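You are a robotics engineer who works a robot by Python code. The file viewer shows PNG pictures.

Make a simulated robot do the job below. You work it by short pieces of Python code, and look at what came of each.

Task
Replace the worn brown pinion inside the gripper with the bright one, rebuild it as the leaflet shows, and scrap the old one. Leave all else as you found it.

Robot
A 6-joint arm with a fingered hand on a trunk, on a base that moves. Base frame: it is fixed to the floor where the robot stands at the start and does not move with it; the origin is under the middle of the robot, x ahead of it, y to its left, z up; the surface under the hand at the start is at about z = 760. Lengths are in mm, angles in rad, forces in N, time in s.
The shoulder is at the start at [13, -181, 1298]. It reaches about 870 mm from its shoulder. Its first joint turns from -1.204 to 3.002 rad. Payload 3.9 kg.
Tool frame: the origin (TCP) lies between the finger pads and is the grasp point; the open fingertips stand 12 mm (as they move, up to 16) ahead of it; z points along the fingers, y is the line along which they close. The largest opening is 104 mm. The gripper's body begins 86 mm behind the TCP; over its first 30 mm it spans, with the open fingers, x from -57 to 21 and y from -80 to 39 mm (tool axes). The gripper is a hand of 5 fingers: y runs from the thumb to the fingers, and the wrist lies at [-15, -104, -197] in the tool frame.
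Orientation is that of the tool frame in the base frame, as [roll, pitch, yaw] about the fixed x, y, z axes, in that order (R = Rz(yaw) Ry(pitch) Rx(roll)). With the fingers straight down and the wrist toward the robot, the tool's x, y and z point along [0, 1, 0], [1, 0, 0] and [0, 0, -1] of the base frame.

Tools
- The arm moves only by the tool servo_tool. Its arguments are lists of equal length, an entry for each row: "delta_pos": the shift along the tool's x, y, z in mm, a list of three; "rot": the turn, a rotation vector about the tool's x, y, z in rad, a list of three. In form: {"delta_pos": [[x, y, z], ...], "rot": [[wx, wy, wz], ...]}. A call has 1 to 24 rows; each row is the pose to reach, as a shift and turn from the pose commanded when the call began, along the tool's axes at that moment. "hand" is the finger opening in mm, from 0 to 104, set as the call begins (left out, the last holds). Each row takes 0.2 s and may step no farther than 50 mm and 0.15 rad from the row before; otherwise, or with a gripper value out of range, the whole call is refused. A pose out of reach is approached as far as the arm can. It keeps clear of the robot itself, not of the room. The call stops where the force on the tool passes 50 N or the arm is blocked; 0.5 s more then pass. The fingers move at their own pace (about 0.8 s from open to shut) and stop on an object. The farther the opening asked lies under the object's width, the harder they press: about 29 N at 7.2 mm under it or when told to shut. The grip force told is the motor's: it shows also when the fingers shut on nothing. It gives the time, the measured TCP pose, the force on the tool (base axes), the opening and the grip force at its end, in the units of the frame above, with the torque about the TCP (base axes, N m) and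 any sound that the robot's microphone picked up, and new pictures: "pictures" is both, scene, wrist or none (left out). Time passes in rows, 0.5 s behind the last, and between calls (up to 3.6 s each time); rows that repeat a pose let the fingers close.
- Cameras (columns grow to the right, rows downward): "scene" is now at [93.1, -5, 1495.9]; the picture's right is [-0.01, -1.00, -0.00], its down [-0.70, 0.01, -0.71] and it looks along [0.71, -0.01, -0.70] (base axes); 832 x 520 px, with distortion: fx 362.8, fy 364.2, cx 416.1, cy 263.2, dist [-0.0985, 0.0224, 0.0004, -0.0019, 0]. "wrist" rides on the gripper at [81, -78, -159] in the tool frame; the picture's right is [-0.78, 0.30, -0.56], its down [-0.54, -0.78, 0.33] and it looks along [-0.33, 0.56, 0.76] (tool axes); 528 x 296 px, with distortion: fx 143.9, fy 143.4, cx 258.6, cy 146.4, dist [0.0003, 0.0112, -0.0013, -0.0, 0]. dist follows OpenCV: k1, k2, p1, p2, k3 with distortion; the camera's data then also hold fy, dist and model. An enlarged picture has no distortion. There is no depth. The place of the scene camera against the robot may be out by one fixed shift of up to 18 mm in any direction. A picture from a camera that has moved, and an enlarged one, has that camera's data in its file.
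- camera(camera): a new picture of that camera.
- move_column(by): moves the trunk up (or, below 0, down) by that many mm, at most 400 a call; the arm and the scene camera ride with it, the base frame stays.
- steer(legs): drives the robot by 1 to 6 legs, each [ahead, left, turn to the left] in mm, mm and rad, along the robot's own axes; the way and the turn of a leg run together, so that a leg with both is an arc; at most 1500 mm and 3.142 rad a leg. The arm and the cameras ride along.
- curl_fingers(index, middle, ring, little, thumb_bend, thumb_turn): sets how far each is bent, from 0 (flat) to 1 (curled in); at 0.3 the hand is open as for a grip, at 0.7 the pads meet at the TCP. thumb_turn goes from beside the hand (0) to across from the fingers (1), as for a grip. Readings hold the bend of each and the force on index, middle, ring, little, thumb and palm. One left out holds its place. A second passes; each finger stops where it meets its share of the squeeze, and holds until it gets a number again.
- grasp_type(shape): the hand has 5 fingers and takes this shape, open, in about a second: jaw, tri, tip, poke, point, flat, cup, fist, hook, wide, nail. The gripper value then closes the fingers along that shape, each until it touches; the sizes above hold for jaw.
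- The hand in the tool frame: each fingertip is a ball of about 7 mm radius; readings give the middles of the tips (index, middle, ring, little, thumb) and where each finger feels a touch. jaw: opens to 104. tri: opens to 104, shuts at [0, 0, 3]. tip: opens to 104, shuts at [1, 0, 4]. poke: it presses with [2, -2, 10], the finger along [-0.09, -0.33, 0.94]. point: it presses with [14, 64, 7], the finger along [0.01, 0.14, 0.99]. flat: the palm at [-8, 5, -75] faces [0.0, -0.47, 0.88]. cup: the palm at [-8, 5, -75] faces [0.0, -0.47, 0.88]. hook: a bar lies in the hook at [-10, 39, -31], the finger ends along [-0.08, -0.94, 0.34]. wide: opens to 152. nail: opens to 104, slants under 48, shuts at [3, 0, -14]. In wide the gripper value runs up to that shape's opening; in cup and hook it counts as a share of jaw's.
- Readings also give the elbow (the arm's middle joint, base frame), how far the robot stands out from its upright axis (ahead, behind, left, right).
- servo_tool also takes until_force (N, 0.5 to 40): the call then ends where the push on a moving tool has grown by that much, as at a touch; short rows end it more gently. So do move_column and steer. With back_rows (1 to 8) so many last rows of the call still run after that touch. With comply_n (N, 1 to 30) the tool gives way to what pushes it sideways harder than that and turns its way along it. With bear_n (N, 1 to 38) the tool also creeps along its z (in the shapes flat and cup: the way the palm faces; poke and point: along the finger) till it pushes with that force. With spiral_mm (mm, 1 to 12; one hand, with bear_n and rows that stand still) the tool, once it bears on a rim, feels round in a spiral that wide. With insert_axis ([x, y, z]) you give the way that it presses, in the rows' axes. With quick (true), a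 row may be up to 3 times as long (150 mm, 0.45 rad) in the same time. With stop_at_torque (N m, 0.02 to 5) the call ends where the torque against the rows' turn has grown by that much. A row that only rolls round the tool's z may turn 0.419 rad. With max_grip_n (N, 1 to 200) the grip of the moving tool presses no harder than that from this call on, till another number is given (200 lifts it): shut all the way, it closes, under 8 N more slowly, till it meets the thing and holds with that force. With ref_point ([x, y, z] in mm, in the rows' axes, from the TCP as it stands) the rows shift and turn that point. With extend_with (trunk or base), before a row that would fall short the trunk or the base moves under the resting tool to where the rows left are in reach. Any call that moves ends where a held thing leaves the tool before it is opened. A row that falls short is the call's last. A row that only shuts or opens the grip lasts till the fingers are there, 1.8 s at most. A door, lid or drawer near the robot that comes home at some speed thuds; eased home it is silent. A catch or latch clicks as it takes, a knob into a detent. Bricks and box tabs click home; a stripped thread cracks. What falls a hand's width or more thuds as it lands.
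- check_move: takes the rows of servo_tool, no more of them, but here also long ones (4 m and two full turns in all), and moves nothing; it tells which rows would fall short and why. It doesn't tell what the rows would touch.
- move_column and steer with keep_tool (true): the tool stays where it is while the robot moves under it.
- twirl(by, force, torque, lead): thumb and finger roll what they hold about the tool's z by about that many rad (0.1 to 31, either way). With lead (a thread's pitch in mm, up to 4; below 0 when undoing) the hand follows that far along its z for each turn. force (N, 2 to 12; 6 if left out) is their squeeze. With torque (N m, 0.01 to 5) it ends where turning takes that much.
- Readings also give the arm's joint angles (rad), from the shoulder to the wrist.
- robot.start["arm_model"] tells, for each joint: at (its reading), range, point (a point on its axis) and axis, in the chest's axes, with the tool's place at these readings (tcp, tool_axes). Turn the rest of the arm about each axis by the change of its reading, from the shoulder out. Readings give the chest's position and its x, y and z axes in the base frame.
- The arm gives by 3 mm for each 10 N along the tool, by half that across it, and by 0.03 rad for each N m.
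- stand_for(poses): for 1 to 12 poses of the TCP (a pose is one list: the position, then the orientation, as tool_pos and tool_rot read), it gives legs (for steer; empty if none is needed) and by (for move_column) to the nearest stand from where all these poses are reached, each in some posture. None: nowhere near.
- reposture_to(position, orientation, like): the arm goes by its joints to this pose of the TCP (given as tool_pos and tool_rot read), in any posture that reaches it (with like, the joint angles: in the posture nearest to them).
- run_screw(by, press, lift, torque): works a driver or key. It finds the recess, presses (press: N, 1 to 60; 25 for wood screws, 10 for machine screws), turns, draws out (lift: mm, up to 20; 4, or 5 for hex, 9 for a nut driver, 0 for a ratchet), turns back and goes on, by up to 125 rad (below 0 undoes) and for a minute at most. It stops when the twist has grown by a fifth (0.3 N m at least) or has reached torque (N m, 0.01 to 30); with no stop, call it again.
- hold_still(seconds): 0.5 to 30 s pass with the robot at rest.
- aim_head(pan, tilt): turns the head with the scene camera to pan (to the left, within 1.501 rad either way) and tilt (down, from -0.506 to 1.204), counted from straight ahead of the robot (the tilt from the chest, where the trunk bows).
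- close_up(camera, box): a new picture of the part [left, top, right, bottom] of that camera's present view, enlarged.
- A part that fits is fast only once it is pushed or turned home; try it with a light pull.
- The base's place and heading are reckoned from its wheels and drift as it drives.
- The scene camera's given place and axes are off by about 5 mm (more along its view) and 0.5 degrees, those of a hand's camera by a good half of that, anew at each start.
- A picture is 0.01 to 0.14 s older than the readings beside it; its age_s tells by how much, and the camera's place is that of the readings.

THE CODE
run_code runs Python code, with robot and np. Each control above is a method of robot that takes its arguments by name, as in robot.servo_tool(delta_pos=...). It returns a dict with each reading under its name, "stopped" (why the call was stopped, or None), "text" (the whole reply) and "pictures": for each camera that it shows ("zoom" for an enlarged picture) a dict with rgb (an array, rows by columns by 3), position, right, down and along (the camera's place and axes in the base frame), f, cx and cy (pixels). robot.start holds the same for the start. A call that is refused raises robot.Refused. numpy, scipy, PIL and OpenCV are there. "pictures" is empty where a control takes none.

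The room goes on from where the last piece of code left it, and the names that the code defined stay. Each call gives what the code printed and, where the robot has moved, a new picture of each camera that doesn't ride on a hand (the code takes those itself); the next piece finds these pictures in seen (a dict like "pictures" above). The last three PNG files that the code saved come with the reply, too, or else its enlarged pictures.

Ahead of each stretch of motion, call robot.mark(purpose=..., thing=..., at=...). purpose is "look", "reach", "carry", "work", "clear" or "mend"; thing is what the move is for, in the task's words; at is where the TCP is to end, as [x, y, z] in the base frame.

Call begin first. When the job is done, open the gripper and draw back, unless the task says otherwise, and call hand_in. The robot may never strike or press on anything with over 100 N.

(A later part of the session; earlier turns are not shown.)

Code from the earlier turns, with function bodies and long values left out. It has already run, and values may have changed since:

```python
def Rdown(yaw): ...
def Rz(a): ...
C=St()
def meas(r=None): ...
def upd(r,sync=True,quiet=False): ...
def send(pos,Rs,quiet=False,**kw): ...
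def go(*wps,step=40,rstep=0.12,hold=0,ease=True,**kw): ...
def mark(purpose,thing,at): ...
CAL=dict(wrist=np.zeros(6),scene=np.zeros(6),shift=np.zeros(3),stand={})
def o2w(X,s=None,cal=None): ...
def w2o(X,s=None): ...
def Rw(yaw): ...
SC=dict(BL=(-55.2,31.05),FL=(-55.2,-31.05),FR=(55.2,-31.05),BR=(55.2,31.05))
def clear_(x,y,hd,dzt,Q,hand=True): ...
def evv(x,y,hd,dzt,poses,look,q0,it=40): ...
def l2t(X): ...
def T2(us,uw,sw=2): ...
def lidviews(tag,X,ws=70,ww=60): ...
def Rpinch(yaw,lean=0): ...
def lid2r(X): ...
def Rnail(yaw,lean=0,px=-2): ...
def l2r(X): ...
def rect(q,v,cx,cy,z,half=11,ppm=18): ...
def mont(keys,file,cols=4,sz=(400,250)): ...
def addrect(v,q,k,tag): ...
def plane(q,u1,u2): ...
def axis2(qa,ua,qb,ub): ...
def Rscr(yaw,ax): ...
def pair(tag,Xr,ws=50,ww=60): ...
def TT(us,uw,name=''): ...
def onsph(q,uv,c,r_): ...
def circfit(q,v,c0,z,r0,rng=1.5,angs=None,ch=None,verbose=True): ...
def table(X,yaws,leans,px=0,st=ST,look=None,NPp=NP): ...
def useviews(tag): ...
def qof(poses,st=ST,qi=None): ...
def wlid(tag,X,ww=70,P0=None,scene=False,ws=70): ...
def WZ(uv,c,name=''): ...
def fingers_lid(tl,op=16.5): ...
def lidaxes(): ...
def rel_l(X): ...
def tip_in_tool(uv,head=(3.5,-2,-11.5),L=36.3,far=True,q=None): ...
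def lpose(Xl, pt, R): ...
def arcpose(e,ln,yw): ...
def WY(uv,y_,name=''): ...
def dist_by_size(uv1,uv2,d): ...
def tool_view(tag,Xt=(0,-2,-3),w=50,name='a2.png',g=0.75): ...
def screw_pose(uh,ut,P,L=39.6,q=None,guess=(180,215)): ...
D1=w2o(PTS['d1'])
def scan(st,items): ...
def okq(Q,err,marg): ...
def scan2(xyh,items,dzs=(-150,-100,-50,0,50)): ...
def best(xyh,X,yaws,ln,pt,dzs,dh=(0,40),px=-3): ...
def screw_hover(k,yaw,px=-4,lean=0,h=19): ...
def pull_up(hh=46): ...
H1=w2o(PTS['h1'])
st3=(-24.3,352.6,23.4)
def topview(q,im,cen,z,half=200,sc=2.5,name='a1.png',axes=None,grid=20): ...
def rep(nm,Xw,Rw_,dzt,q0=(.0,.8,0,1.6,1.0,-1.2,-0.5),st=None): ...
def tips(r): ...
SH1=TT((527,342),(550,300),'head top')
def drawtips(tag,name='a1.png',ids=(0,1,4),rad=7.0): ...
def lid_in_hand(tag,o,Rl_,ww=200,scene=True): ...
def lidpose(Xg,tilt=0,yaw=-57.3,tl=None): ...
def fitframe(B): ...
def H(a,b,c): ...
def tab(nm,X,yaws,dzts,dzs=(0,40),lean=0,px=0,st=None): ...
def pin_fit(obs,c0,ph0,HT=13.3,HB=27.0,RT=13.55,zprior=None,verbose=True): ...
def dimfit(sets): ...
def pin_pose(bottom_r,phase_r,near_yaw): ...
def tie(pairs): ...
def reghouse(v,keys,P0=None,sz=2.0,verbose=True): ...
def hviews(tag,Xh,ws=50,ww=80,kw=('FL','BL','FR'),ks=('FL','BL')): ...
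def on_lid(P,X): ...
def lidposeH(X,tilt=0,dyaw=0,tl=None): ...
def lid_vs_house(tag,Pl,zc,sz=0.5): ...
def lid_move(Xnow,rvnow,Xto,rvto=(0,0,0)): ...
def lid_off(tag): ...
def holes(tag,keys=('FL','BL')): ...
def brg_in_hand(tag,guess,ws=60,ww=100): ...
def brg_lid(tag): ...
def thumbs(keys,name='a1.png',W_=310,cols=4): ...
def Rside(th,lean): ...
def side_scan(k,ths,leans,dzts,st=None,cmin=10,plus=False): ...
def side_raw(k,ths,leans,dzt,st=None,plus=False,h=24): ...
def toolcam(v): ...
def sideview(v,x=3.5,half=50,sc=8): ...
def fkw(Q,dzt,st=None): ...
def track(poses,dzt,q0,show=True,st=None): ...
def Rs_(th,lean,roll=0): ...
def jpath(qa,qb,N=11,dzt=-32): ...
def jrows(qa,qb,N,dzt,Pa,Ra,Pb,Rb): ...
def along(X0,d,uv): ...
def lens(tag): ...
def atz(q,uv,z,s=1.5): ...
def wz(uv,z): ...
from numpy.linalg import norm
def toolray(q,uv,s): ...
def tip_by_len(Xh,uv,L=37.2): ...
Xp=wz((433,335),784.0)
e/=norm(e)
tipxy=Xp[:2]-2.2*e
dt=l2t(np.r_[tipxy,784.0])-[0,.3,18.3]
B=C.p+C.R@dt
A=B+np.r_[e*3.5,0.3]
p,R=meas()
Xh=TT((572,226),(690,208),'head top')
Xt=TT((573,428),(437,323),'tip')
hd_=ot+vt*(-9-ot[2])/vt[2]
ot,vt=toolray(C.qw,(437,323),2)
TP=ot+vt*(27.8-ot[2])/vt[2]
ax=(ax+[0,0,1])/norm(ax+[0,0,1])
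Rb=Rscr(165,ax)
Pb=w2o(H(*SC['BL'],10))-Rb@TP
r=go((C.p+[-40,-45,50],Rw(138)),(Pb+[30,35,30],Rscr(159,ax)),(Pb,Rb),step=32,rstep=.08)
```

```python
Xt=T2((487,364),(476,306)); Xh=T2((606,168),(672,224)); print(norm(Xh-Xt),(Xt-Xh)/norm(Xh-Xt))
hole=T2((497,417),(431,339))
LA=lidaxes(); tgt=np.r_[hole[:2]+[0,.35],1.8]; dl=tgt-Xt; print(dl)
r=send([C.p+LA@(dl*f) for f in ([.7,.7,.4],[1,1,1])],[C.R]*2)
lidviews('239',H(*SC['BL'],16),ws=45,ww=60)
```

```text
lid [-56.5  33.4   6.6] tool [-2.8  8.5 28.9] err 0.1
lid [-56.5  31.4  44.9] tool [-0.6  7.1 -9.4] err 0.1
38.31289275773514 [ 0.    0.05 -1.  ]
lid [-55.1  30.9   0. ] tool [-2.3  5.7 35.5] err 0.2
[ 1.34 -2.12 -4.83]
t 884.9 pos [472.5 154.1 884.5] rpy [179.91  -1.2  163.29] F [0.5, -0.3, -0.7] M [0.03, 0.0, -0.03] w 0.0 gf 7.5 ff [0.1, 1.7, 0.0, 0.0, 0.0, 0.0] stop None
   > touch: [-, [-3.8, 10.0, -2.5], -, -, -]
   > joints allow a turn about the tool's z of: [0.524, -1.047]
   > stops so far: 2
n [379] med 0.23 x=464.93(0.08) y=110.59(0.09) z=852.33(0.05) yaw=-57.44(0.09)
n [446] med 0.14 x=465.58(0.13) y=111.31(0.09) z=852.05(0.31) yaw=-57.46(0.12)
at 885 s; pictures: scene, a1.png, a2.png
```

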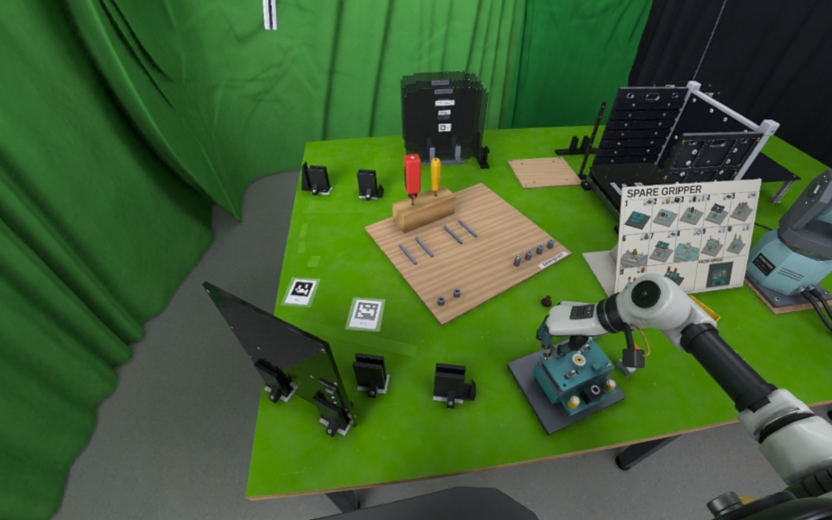

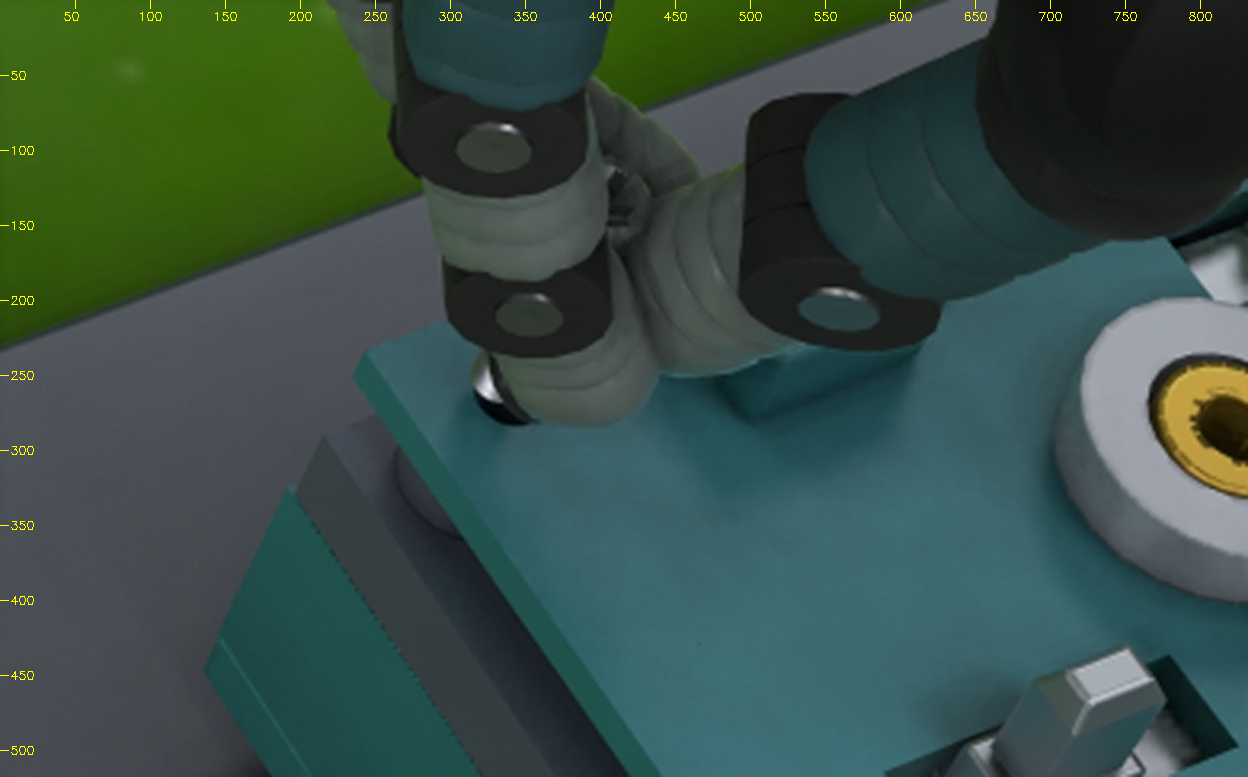

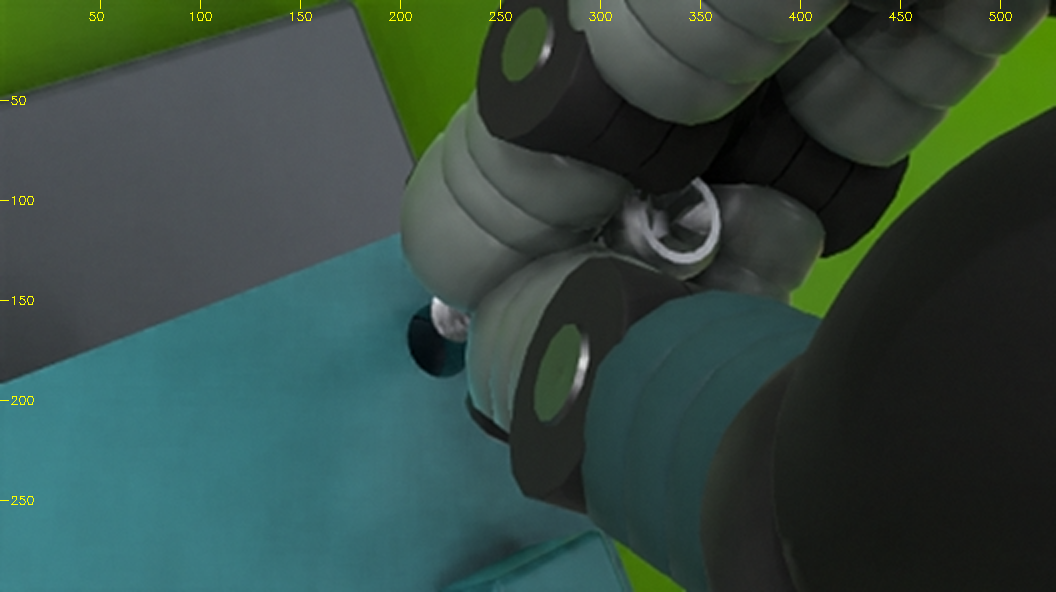

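```python
Xt=T2((496,384),(452,319)); hole=T2((509,393),(440,342))
LA=lidaxes(); dl=np.r_[hole[:2]+[0,.35]-Xt[:2],0]; print(dl)
p0=C.p.copy(); mark('work','screw into the back left hole',p0+[0,0,-15])
r=send([p0+LA@(dl+[0,y,z]) for y,z in ((0,0),(0,-2),(0,-5),(.2,-8),(.4,-11.5),(.5,-15))],[C.R]*6,until_force=2.5)
lidviews('240',H(*SC['BL'],14),ws=45,ww=60)
```

```text
lid [-56.5  31.8   1.9] tool [-2.8  8.4 29.2] err 0.3
lid [-55.   31.    0.1] tool [-3.5  6.8 31. ] err 0.1
[ 1.5  -0.38  0.  ]
t 886.5 pos [470.7 150.6 870.8] rpy [179.91  -1.2  163.29] F [0.0, 0.9, 0.5] M [0.0, 0.02, 0.01] w 0.0 gf 6.6 ff [0.0, 1.7, 0.0, 0.0, 0.0, 0.0] stop None
   > touch: [-, [-4.7, 10.2, -3.4], -, -, -]
   > joints allow a turn about the tool's z of: [0.698, -1.047]
   > stops so far: 2
n [369] med 0.23 x=464.86(0.08) y=110.70(0.09) z=852.33(0.05) yaw=-57.47(0.10)
n [412] med 0.18 x=464.55(0.14) y=111.59(0.10) z=852.57(0.30) yaw=-57.45(0.12)
at 887 s; pictures: scene, a1.png, a2.png
```

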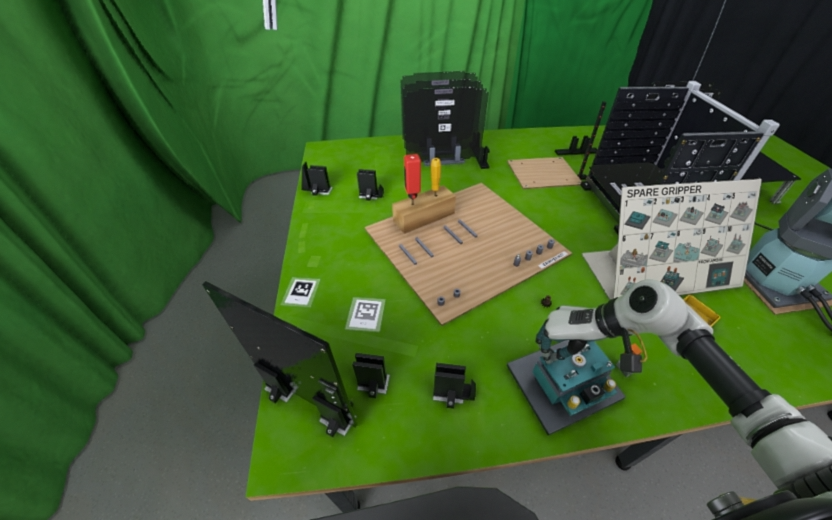

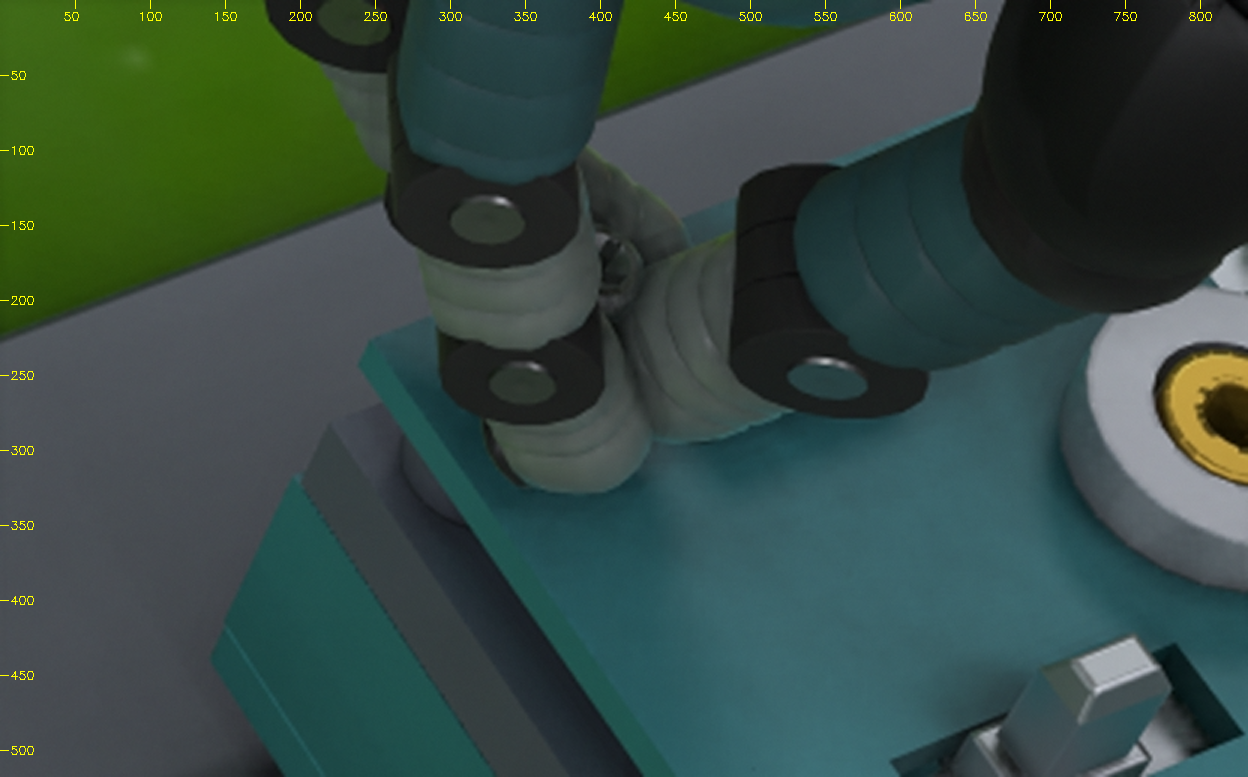

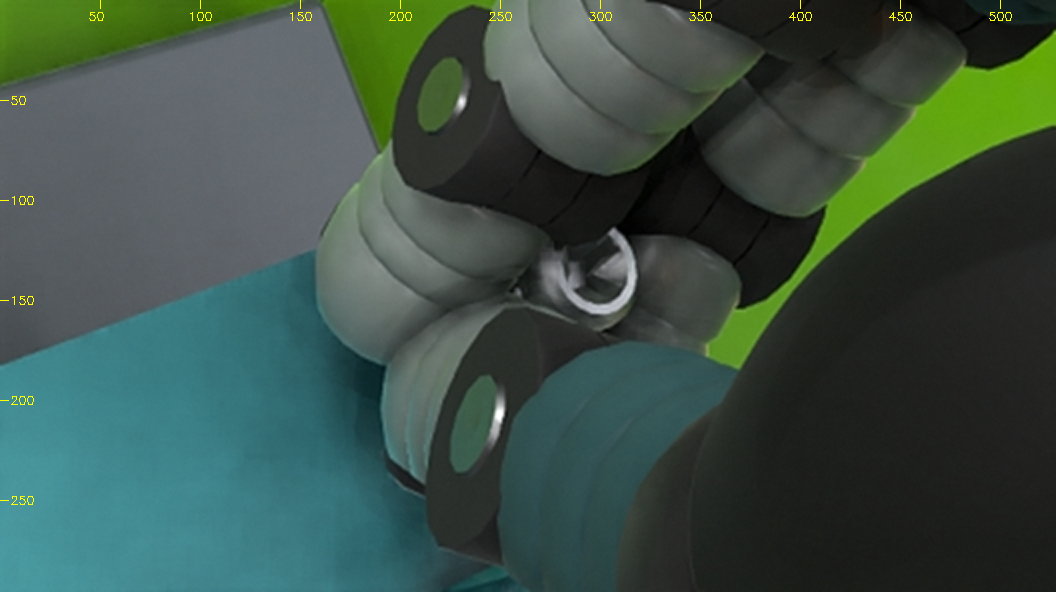

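```python
Xh=T2((606,257),(597,270))
mark('clear','screw in the back left hole',C.p)
r=send([C.p]*3,[C.R]*3,hand=28)
lidviews('241',H(*SC['BL'],10),ws=45,ww=60)
```

```text
lid [-54.7  28.6  26.8] tool [-0.4  7.1 -9.5] err 0.1
t 887.9 pos [470.7 150.6 870.9] rpy [179.91  -1.2  163.29] F [-0.1, 0.0, 0.1] M [-0.01, -0.01, 0.0] w 30.3 gf 0.1 ff [0.0, 0.1, 0.1, 0.2, 0.0, 0.0] stop None
   > mean force: [0.01, -0.06, -0.22]
   > joints allow a turn about the tool's z of: [0.698, -1.047]
   > stops so far: 2
n [398] med 0.30 x=464.87(0.08) y=110.70(0.09) z=852.33(0.05) yaw=-57.52(0.10)
n [428] med 0.19 x=464.70(0.13) y=111.50(0.09) z=852.64(0.29) yaw=-57.49(0.12)
at 888 s; pictures: scene, a1.png, a2.png
```

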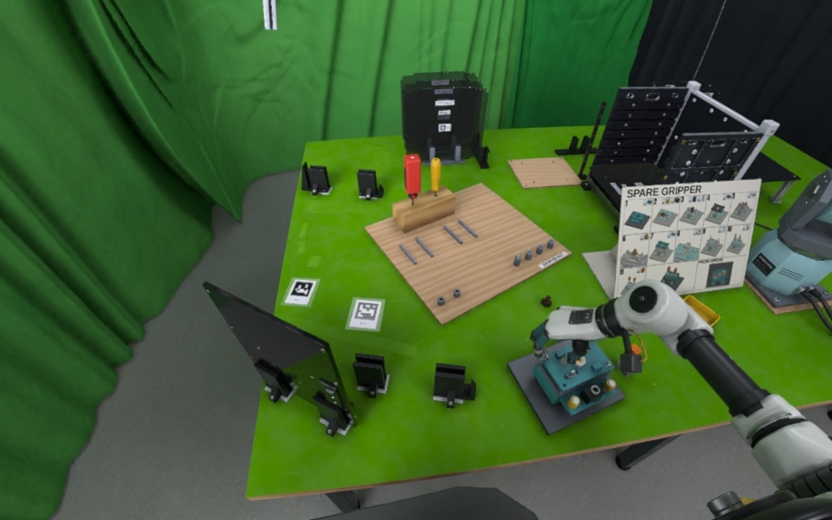

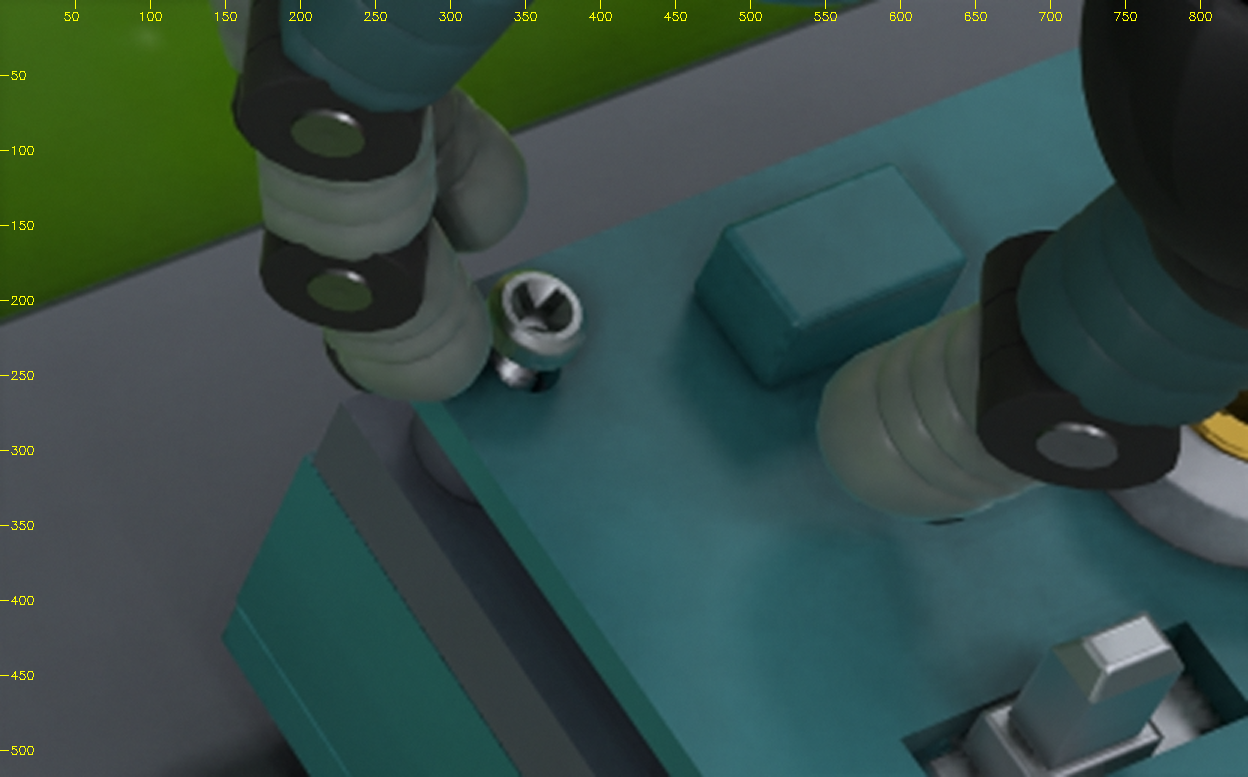

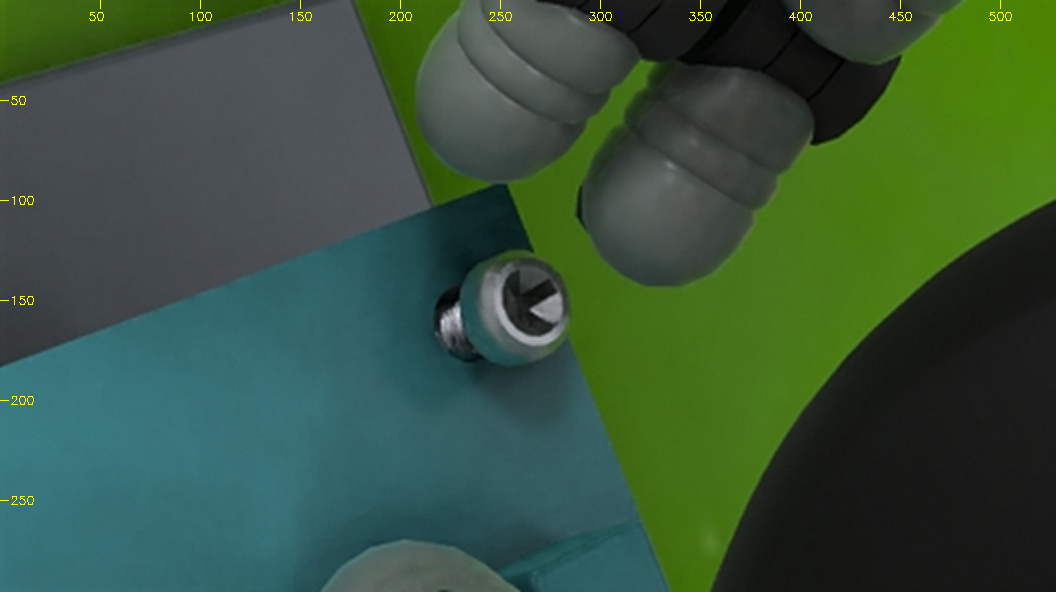

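```python
Xh=T2((542,310),(533,298))
X=o2w(np.r_[H1[:2],803.]); print(X)
for dzt in (-100,-130,-160,-190,-220):
    for fam,q0 in (('N',[.5,.2,0,.9,.2,-1,.2]),('F',[.6,.3,0,.8,-2.7,.8,2.7])):
        out=[]
        for yw in range(75,136,5):
            ps=[(X+[0,0,dz],Rdown(yw)) for dz in (0,35)]
            Q,err,marg,sv,vis,el=evv(*st3,dzt,ps,[X]*2,np.array([q0]*2,float),it=80)
            ok=okq(Q,err,marg).all() and (np.sign(Q[0][5])==(1 if fam=='F' else -1))
            if ok: out.append('%d:s%d/m%.2f/v%d/c%d'%(yw,sv.min(),marg.min(),vis[0],min(list(clear_(*st3,dzt,Q[0],hand=False).values())+[99])))
        print(dzt,fam,' '.join(out))
```

```text
lid [-55.   31.9   8.4] tool [-3.1  9.8  8.9] err 0.4
[803.23 223.17 803.  ]
-100 N 
-100 F 
-130 N 
-130 F 
-160 N 75:s40/m0.54/v-14/c40 80:s43/m0.58/v-8/c42 85:s44/m0.60/v-1/c40 90:s43/m0.61/v5/c39 95:s42/m0.61/v12/c41 100:s39/m0.59/v18/c44 105:s34/m0.56/v18/c50 110:s26/m0.50/v18/c59
-160 F 100:s33/m0.11/v40/c49
-190 N 75:s59/m0.68/v-14/c15 80:s61/m0.69/v-6/c13 85:s61/m0.71/v0/c9 90:s61/m0.73/v8/c7 95:s60/m0.73/v15/c7 100:s57/m0.73/v22/c9 105:s54/m0.73/v29/c12 110:s49/m0.73/v34/c18 115:s43/m0.71/v33/c25 120:s35/m0.64/v33/c36 125:s25/m0.54/v32/c51
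-190 F 100:s54/m0.06/v41/c18 105:s49/m0.18/v43/c20 110:s43/m0.26/v44/c24 115:s36/m0.31/v40/c29
-220 N 75:s71/m0.60/v-11/c-5 80:s72/m0.61/v-4/c-10 85:s72/m0.61/v3/c-15 90:s71/m0.62/v11/c-18 95:s70/m0.62/v18/c-20 100:s68/m0.62/v26/c-20 105:s65/m0.62/v33/c-17 110:s61/m0.62/v39/c-14 115:s56/m0.61/v42/c-9 120:s51/m0.61/v42/c-2 125:s44/m0.60/v41/c7 130:s35/m0.60/v40/c20 135:s23/m0.55/v39/c40
-220 F 105:s62/m0.14/v45/c-3 110:s57/m0.25/v45/c0 115:s52/m0.32/v45/c2 120:s46/m0.36/v44/c6 125:s37/m0.40/v44/c13
at 888 s; pictures: none, as the robot has not moved
```

```python
qf=np.array(C.r['joint angles']); X=o2w(np.r_[H1[:2]+[1.5,-.8],803.])
for dzt in (-170,-178):
  for yw in (104,108,111):
    for dz in (0,35): q=rep('h1 %d +%d'%(yw,dz),X+[0,0,dz],Rdown(yw),dzt,q0=[.6,.3,0,.8,-2.7,.8,2.7])
p0=o2w(C.p); Xp=X+[0,0,24+185]
print(); Q=track([(p0*(1-t)+Xp*t+[0,0,45*np.sin(np.pi*t)],Rdown(165+(107-165)*t)) for t in np.linspace(0,1,9)],10,qf)
for dzt in (10,-40,-90,-140,-175): rep('col',Xp+[0,0,dzt-10],Rdown(107),dzt,q0=Q[-1])
```

```text
h1 104 +0 -170 err 0.0 marg 0.20 sv 35 vis 45 [ 1.2   0.54  0.    0.46 -2.66  0.98  2.76] {'grip': 42}
h1 104 +35 -170 err 0.0 marg 0.18 sv 43 vis 47 [ 1.21  0.55  0.    0.56 -2.68  1.08  2.8 ] {'grip': 57}
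h1 108 +0 -170 err 0.0 marg 0.26 sv 29 vis 46 [ 1.23  0.54  0.    0.39 -2.61  0.96  2.64] {'grip': 47}
h1 108 +35 -170 err 0.0 marg 0.23 sv 38 vis 49 [ 1.24  0.56  0.    0.5  -2.63  1.07  2.69] {'grip': 60}
h1 111 +0 -170 err 0.0 marg 0.29 sv 23 vis 44 [ 1.27  0.55  0.    0.32 -2.57  0.95  2.55] {'grip': 52}
h1 111 +35 -170 err 0.0 marg 0.27 sv 34 vis 49 [ 1.26  0.56  0.    0.45 -2.6   1.06  2.61] {'grip': 64}
h1 104 +0 -178 err 0.0 marg 0.20 sv 42 vis 45 [ 1.19  0.55  0.    0.53 -2.66  1.03  2.78] {'grip': 33}
h1 104 +35 -178 err 0.0 marg 0.19 sv 48 vis 48 [ 1.21  0.56  0.    0.61 -2.68  1.12  2.82] {'grip': 49}
h1 108 +0 -178 err 0.0 marg 0.26 sv 36 vis 47 [ 1.22  0.55  0.    0.47 -2.61  1.01  2.67] {'grip': 36}
h1 108 +35 -178 err 0.0 marg 0.23 sv 43 vis 49 [ 1.23  0.57  0.    0.56 -2.63  1.11  2.71] {'grip': 52}
h1 111 +0 -178 err 0.0 marg 0.29 sv 31 vis 45 [ 1.24  0.56  0.    0.42 -2.57  1.    2.58] {'grip': 40}
h1 111 +35 -178 err 0.0 marg 0.27 sv 39 vis 50 [ 1.25  0.57  0.    0.51 -2.59  1.1   2.63] {'grip': 55}

[458. 164. 870.] [-0.15  0.95  1.46 -1.55  1.05  1.92] err 0.0 s67 low 878 {}
[501. 171. 905.] [ 0.    0.95  1.43 -1.64  1.1   2.09] err 0.0 s68 low 913 {}
[545. 179. 938.] [ 0.17  0.91  1.38 -1.75  1.17  2.25] err 0.0 s72 low 946 {}
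[588. 186. 965.] [ 0.34  0.85  1.29 -1.9   1.24  2.37] err 0.0 s77 low 973 {}
[631. 193. 986.] [ 0.51  0.78  1.19 -2.05  1.28  2.46] err 0.0 s80 low 994 {}
[ 675.  201. 1000.] [ 0.68  0.71  1.04 -2.21  1.27  2.52] err 0.0 s78 low 1008 {}
[ 718.  208. 1008.] [ 0.84  0.64  0.85 -2.38  1.22  2.56] err 0.0 s68 low 1016 {}
[ 761.  215. 1012.] [ 1.05  0.56  0.54 -2.54  1.09  2.58] err 0.0 s43 low 1020 {}
[ 805.  222. 1012.] [ 1.34  0.5   0.03 -2.7   0.8   2.58] err 16.4 s5 low 1020 {}
col      10 err 16.4 marg 0.00 sv 6 vis 37 [ 1.34  0.5   0.    0.03 -2.7   0.8   2.58] {}
col      -40 err 12.0 marg 0.00 sv 6 vis 40 [ 1.36  0.51  0.    0.03 -2.69  0.81  2.58] {}
col      -90 err 3.9 marg 0.00 sv 6 vis 46 [ 1.4   0.52  0.    0.04 -2.69  0.82  2.57] {}
col      -140 err 0.0 marg 0.53 sv 30 vis 13 [ 1.24  0.36  0.    0.57  0.28 -1.09 -0.21] {}
col      -175 err 0.0 marg 0.71 sv 46 vis 27 [ 1.19  0.37  0.    0.74  0.3  -1.18 -0.18] {'A': 64, 'grip': 43}
at 888 s; pictures: none, as the robot has not moved
```

```python
for Xw in ((745,214,1040),(755,215,1030)):
    q=Q[6]
    for dzt in (10,-40,-90,-140,-175): q=rep('col',np.array(Xw)+[0,0,dzt-10],Rdown(114),dzt,q0=q)
print(C.r['trunk travel left (down, up)'])
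```

```text
col      10 err 0.0 marg 0.32 sv 62 vis 49 [ 0.98  0.6   0.    0.77 -2.53  1.22  2.68] {}
col      -40 err 0.0 marg 0.30 sv 65 vis 48 [ 0.97  0.61  0.    0.81 -2.52  1.24  2.7 ] {}
col      -90 err 0.0 marg 0.28 sv 70 vis 47 [ 0.97  0.63  0.    0.87 -2.49  1.26  2.72] {}
col      -140 err 0.0 marg 0.25 sv 74 vis 47 [ 0.97  0.65  0.    0.94 -2.47  1.28  2.75] {'grip': 63}
col      -175 err 0.0 marg 0.22 sv 78 vis 46 [ 0.97  0.68  0.    1.01 -2.44  1.31  2.78] {'grip': 19}
col      10 err 0.0 marg 0.32 sv 53 vis 48 [ 1.02  0.58  0.    0.66 -2.54  1.16  2.64] {}
col      -40 err 0.0 marg 0.33 sv 57 vis 47 [ 1.01  0.59  0.    0.71 -2.53  1.18  2.66] {}
col      -90 err 0.0 marg 0.32 sv 63 vis 46 [ 1.    0.61  0.    0.78 -2.51  1.21  2.68] {}
col      -140 err 0.0 marg 0.29 sv 69 vis 46 [ 1.    0.63  0.    0.85 -2.49  1.24  2.71] {'grip': 67}
col      -175 err 0.0 marg 0.26 sv 74 vis 45 [ 1.    0.65  0.    0.93 -2.46  1.27  2.74] {'grip': 22}
[-412.0, 46.0]
at 888 s; pictures: none, as the robot has not moved
```

```python
Rd=Rw(106); Ph=np.r_[SH1[:2],0]-Rd@np.array([0,1.,0]); Ph[2]=822
mark('reach','fourth screw',Ph)
Pw_=w2o(np.array([762,216,1035.]))
r=go((C.p+[0,0,28],C.R),(C.p*.6+Pw_*.4+[0,0,45],Rw(145)),(Pw_,Rw(113)),step=45,rstep=.12,hand=24); print(r['joint angles'])
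if not r['stopped']:
    r=robot.move_column(by=-185); upd(r); print(r['joint angles'],r['trunk travel left (down, up)'])
    if not r['stopped']:
        r=go((Ph+[-8,0,14],Rd),(Ph,Rd),step=25); print(r['joint angles'],r['trunk travel left (down, up)'])
        pair('242',np.r_[H1[:2],803.],ws=45,ww=55)
```

```text
t 891.2 pos [ 776.4  195.5 1034.3] rpy [-179.74   -0.4   111.38] F [-0.2, -0.4, 0.1] M [-0.02, 0.02, -0.02] w 23.3 gf 0.1 ff [0.1, 0.1, 0.0, 0.1, 0.0, 0.1] stop None
   > joints allow a turn about the tool's z of: [0.175, -0.175]
   > stops so far: 2
[1.068, 0.559, 0.0, 0.604, -2.58, 1.154, 2.644]
t 894.1 pos [776.2 194.2 852.2] rpy [-179.85   -0.4   111.38] F [-0.2, 0.6, -0.6] M [0.01, 0.04, 0.02] w 23.3 gf 0.1 ff [0.0, 0.0, 0.1, 0.1, 0.0, 0.1] stop None
   > stops so far: 2
[1.042, 0.634, 0.0, 0.895, -2.496, 1.278, 2.745] [-227.0, 231.0]
t 895.3 pos [821.7 195.8 818.7] rpy [179.91   0.34 104.16] F [-0.5, 0.6, -0.5] M [0.01, 0.0, 0.01] w 23.3 gf 0.1 ff [0.0, 0.0, 0.0, 0.0, 0.1, 0.0] stop None
   > joints allow a turn about the tool's z of: [0.175, -0.175]
   > stops so far: 2
[1.222, 0.548, 0.0, 0.517, -2.662, 1.047, 2.742] [-227.0, 231.0]
at 895 s; pictures: scene, a1.png, a2.png
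```

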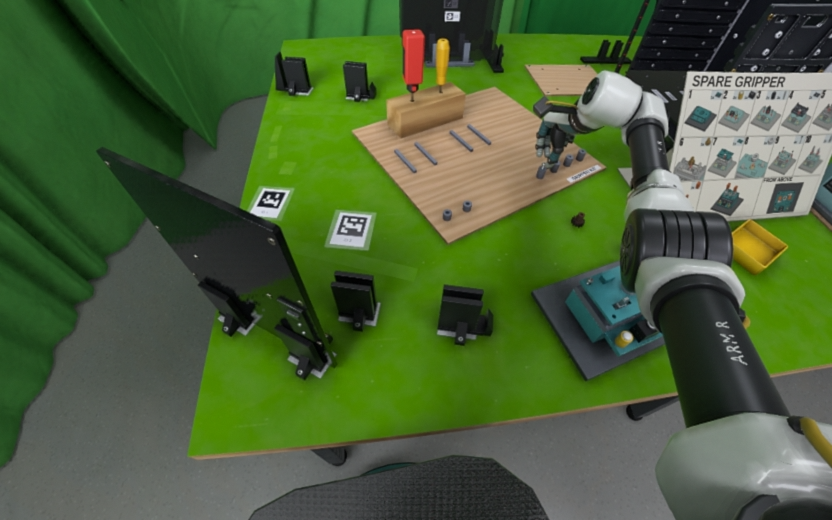

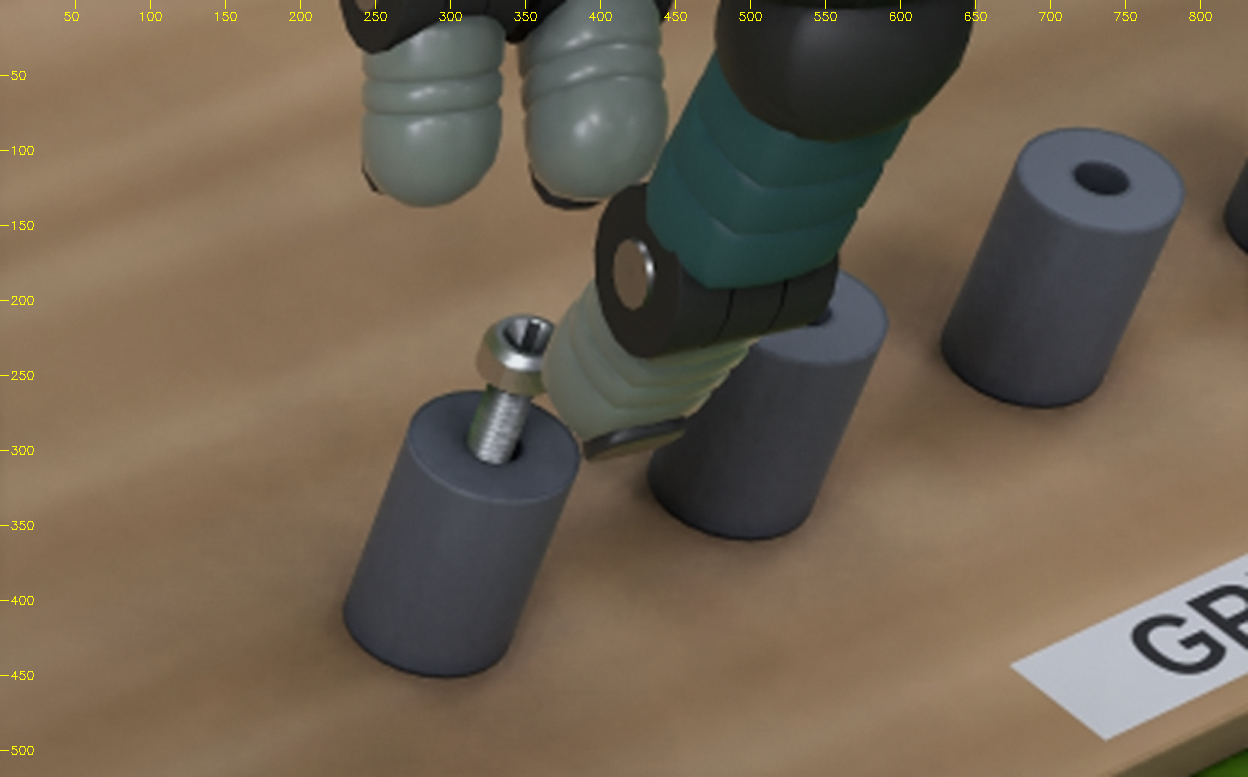

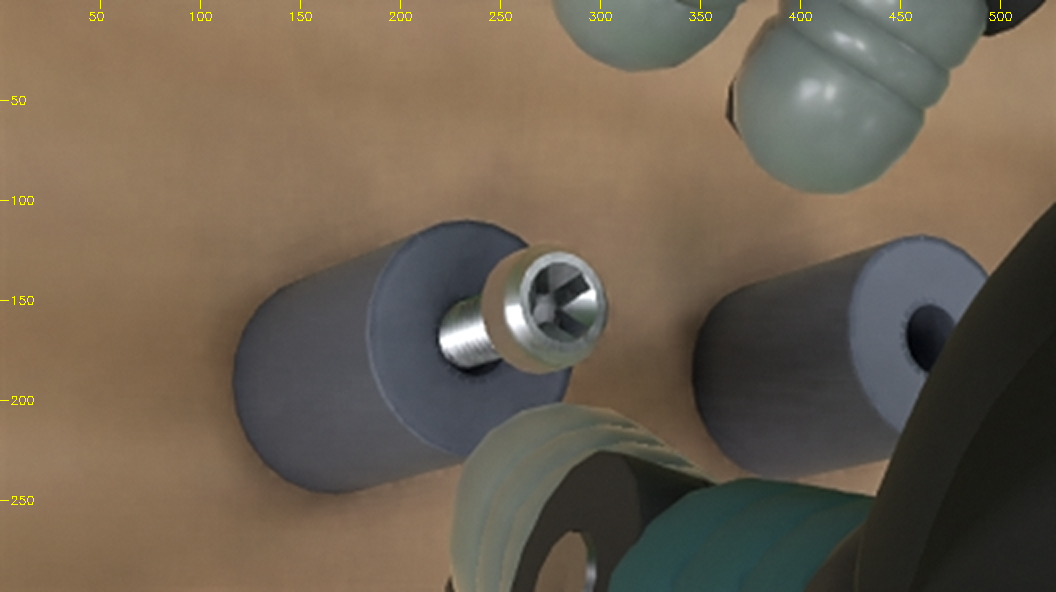

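```python
Xp=TT((494,447),(471,336),'post'); Xh=TT((527,333),(562,299),'head top')
Xp2=wz((471,336),792.4); Xh2=wz((562,299),804.6); print(C.tl[0],C.p)
print('post width',norm(wz((466,220),792.4)-wz((474,456),792.4)))
```

```text
post [820.3 195.8 791.2] tool [-0.1 -1.9 27.5] err 0.2
head top [819.9 196.8 806. ] tool [ 0.8 -2.  12.7] err 0.0
[819.6 196.4 792.4] tool [ 0.7 -2.4 26.3]
[820.7 196.3 804.6] tool [ 0.2 -1.4 14.1]
[822.12 196.49 818.71] [820.29 195.79 822.  ]
[826.4 202.2 792.4] tool [ 4.6  5.6 26.3]
[812.7 190.8 792.4] tool [ -3.1 -10.5  26.3]
post width 17.820801261187288
at 895 s; pictures: none, as the robot has not moved
```

```python
B=C.p+C.R@np.array([.4,-2.7,15.7]); mark('reach','fourth screw',B)
r=go((B,C.R),step=7,until_force=3)
pair('243',np.r_[H1[:2],800.],ws=40,ww=50)
```

```text
t 896.5 pos [819.1 194.4 804.6] rpy [179.97   0.4  104.16] F [-0.3, 0.6, 0.1] M [-0.04, 0.02, 0.02] w 23.3 gf 0.0 ff [0.0, 0.0, 0.0, 0.0, 0.0, 0.0] stop None
   > joints allow a turn about the tool's z of: [0.175, -0.175]
   > stops so far: 2
at 897 s; pictures: scene, a1.png, a2.png
```

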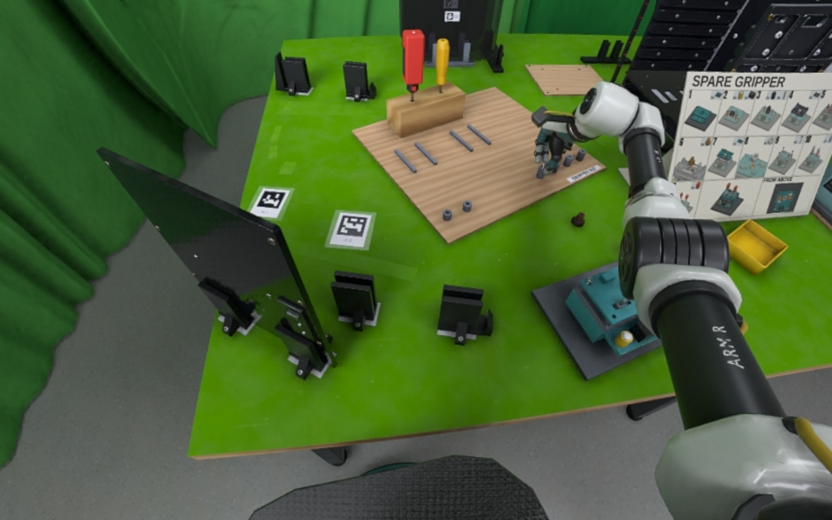

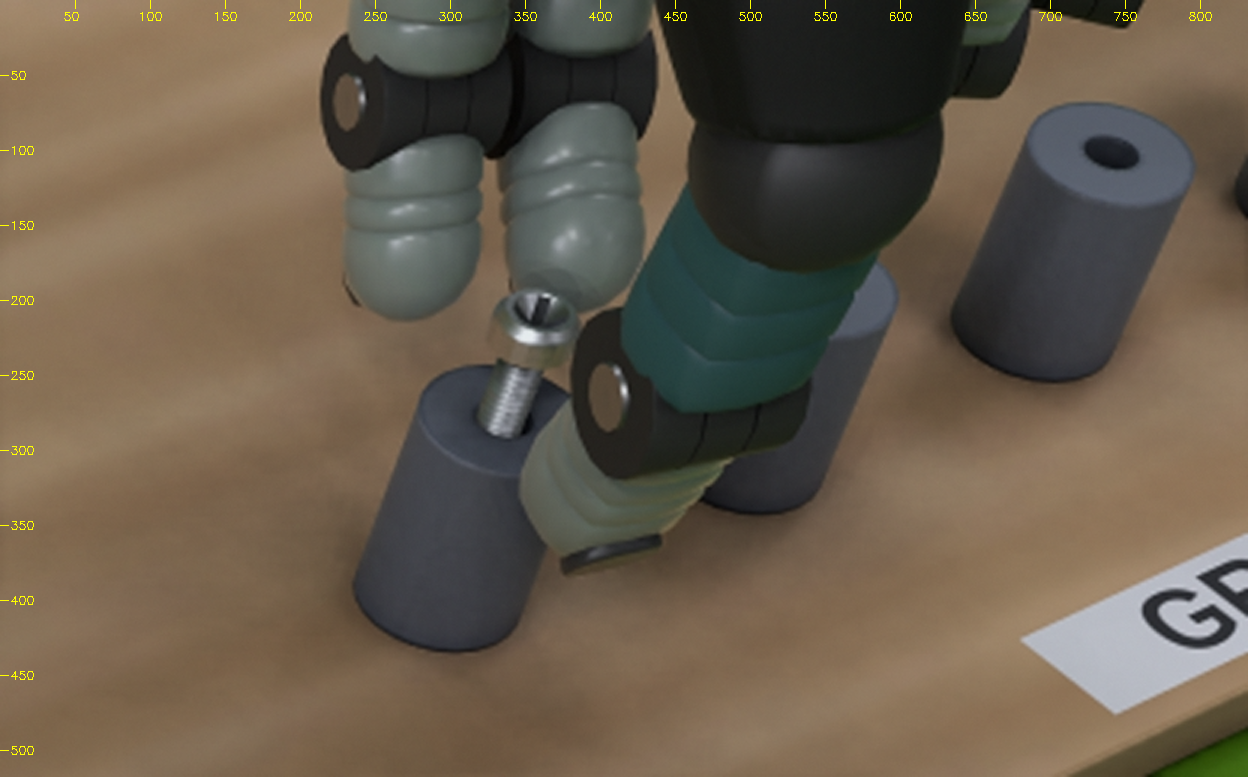

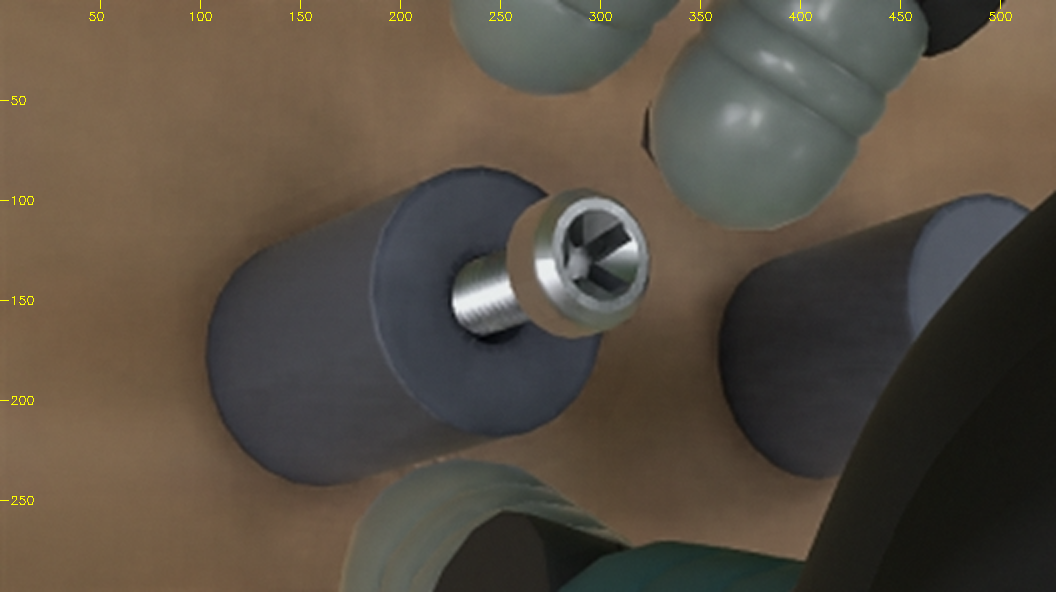

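```python
Xp=TT((504,420),(488,301),'post'); Xh=TT((538,308),(602,253),'head top')
Xp2=wz((488,301),792.4); Xh2=wz((602,253),804.6); print(C.tl[0],C.p,C.r['fingertips'])
for nm,us,uw in (('index',(412,255),(552,-10)),('middle',(573,245),(755,128))): TT(us,uw,nm)
```

```text
post [824.3 195.3 788.2] tool [-1.4  2.4 14.7] err 0.7
head top [824.5 195.9 802.5] tool [-0.9  2.8  0.4] err 0.5
[821.8 197.4 792.4] tool [ 1.3  0.5 10.4]
[823.  197.2 804.6] tool [ 0.7  1.7 -1.7]
[821.52 196.11 802.86] [817.57 195.52 806.3 ] [[8.6, 18.6, 4.6], [-9.0, 19.3, 3.9], [-25.4, -6.6, -55.9], [-35.5, -7.8, -62.1], [0.0, -20.1, 2.9]]
index [841.1 206.5 795.2] tool [ 5.4 21.5  7.7] err 0.8
middle [844.3 189.4 796.5] tool [-12.   20.4   6.4] err 0.3
at 897 s; pictures: none, as the robot has not moved
```

```python
r=send([C.p]*6,[C.R]*6,hand=1,max_grip_n=7); print(r['fingertips'])
pair('244',np.r_[H1[:2],800.],ws=40,ww=50)
```

```text
t 899.3 pos [818.8 194.4 804.1] rpy [179.97   0.4  104.16] F [-1.0, 0.5, -0.1] M [0.04, 0.01, -0.02] w 1.1 gf 6.6 ff [1.8, 1.5, 0.0, 0.1, 2.5, 0.0] stop None
   > mean force: [-0.13, 0.33, -0.04]
   > touch: [[3.6, 5.3, -1.8], [-3.8, 6.3, -2.7], -, -, [-2.2, 1.3, -0.6]]
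   > joints allow a turn about the tool's z of: [0.175, -0.175]
   > stops so far: 2
[[7.8, 3.0, 3.1], [-9.1, 4.4, 1.3], [-24.8, -5.1, -65.6], [-37.0, -6.4, -70.0], [1.8, -4.0, 0.6]]
at 899 s; pictures: scene, a1.png, a2.png
```

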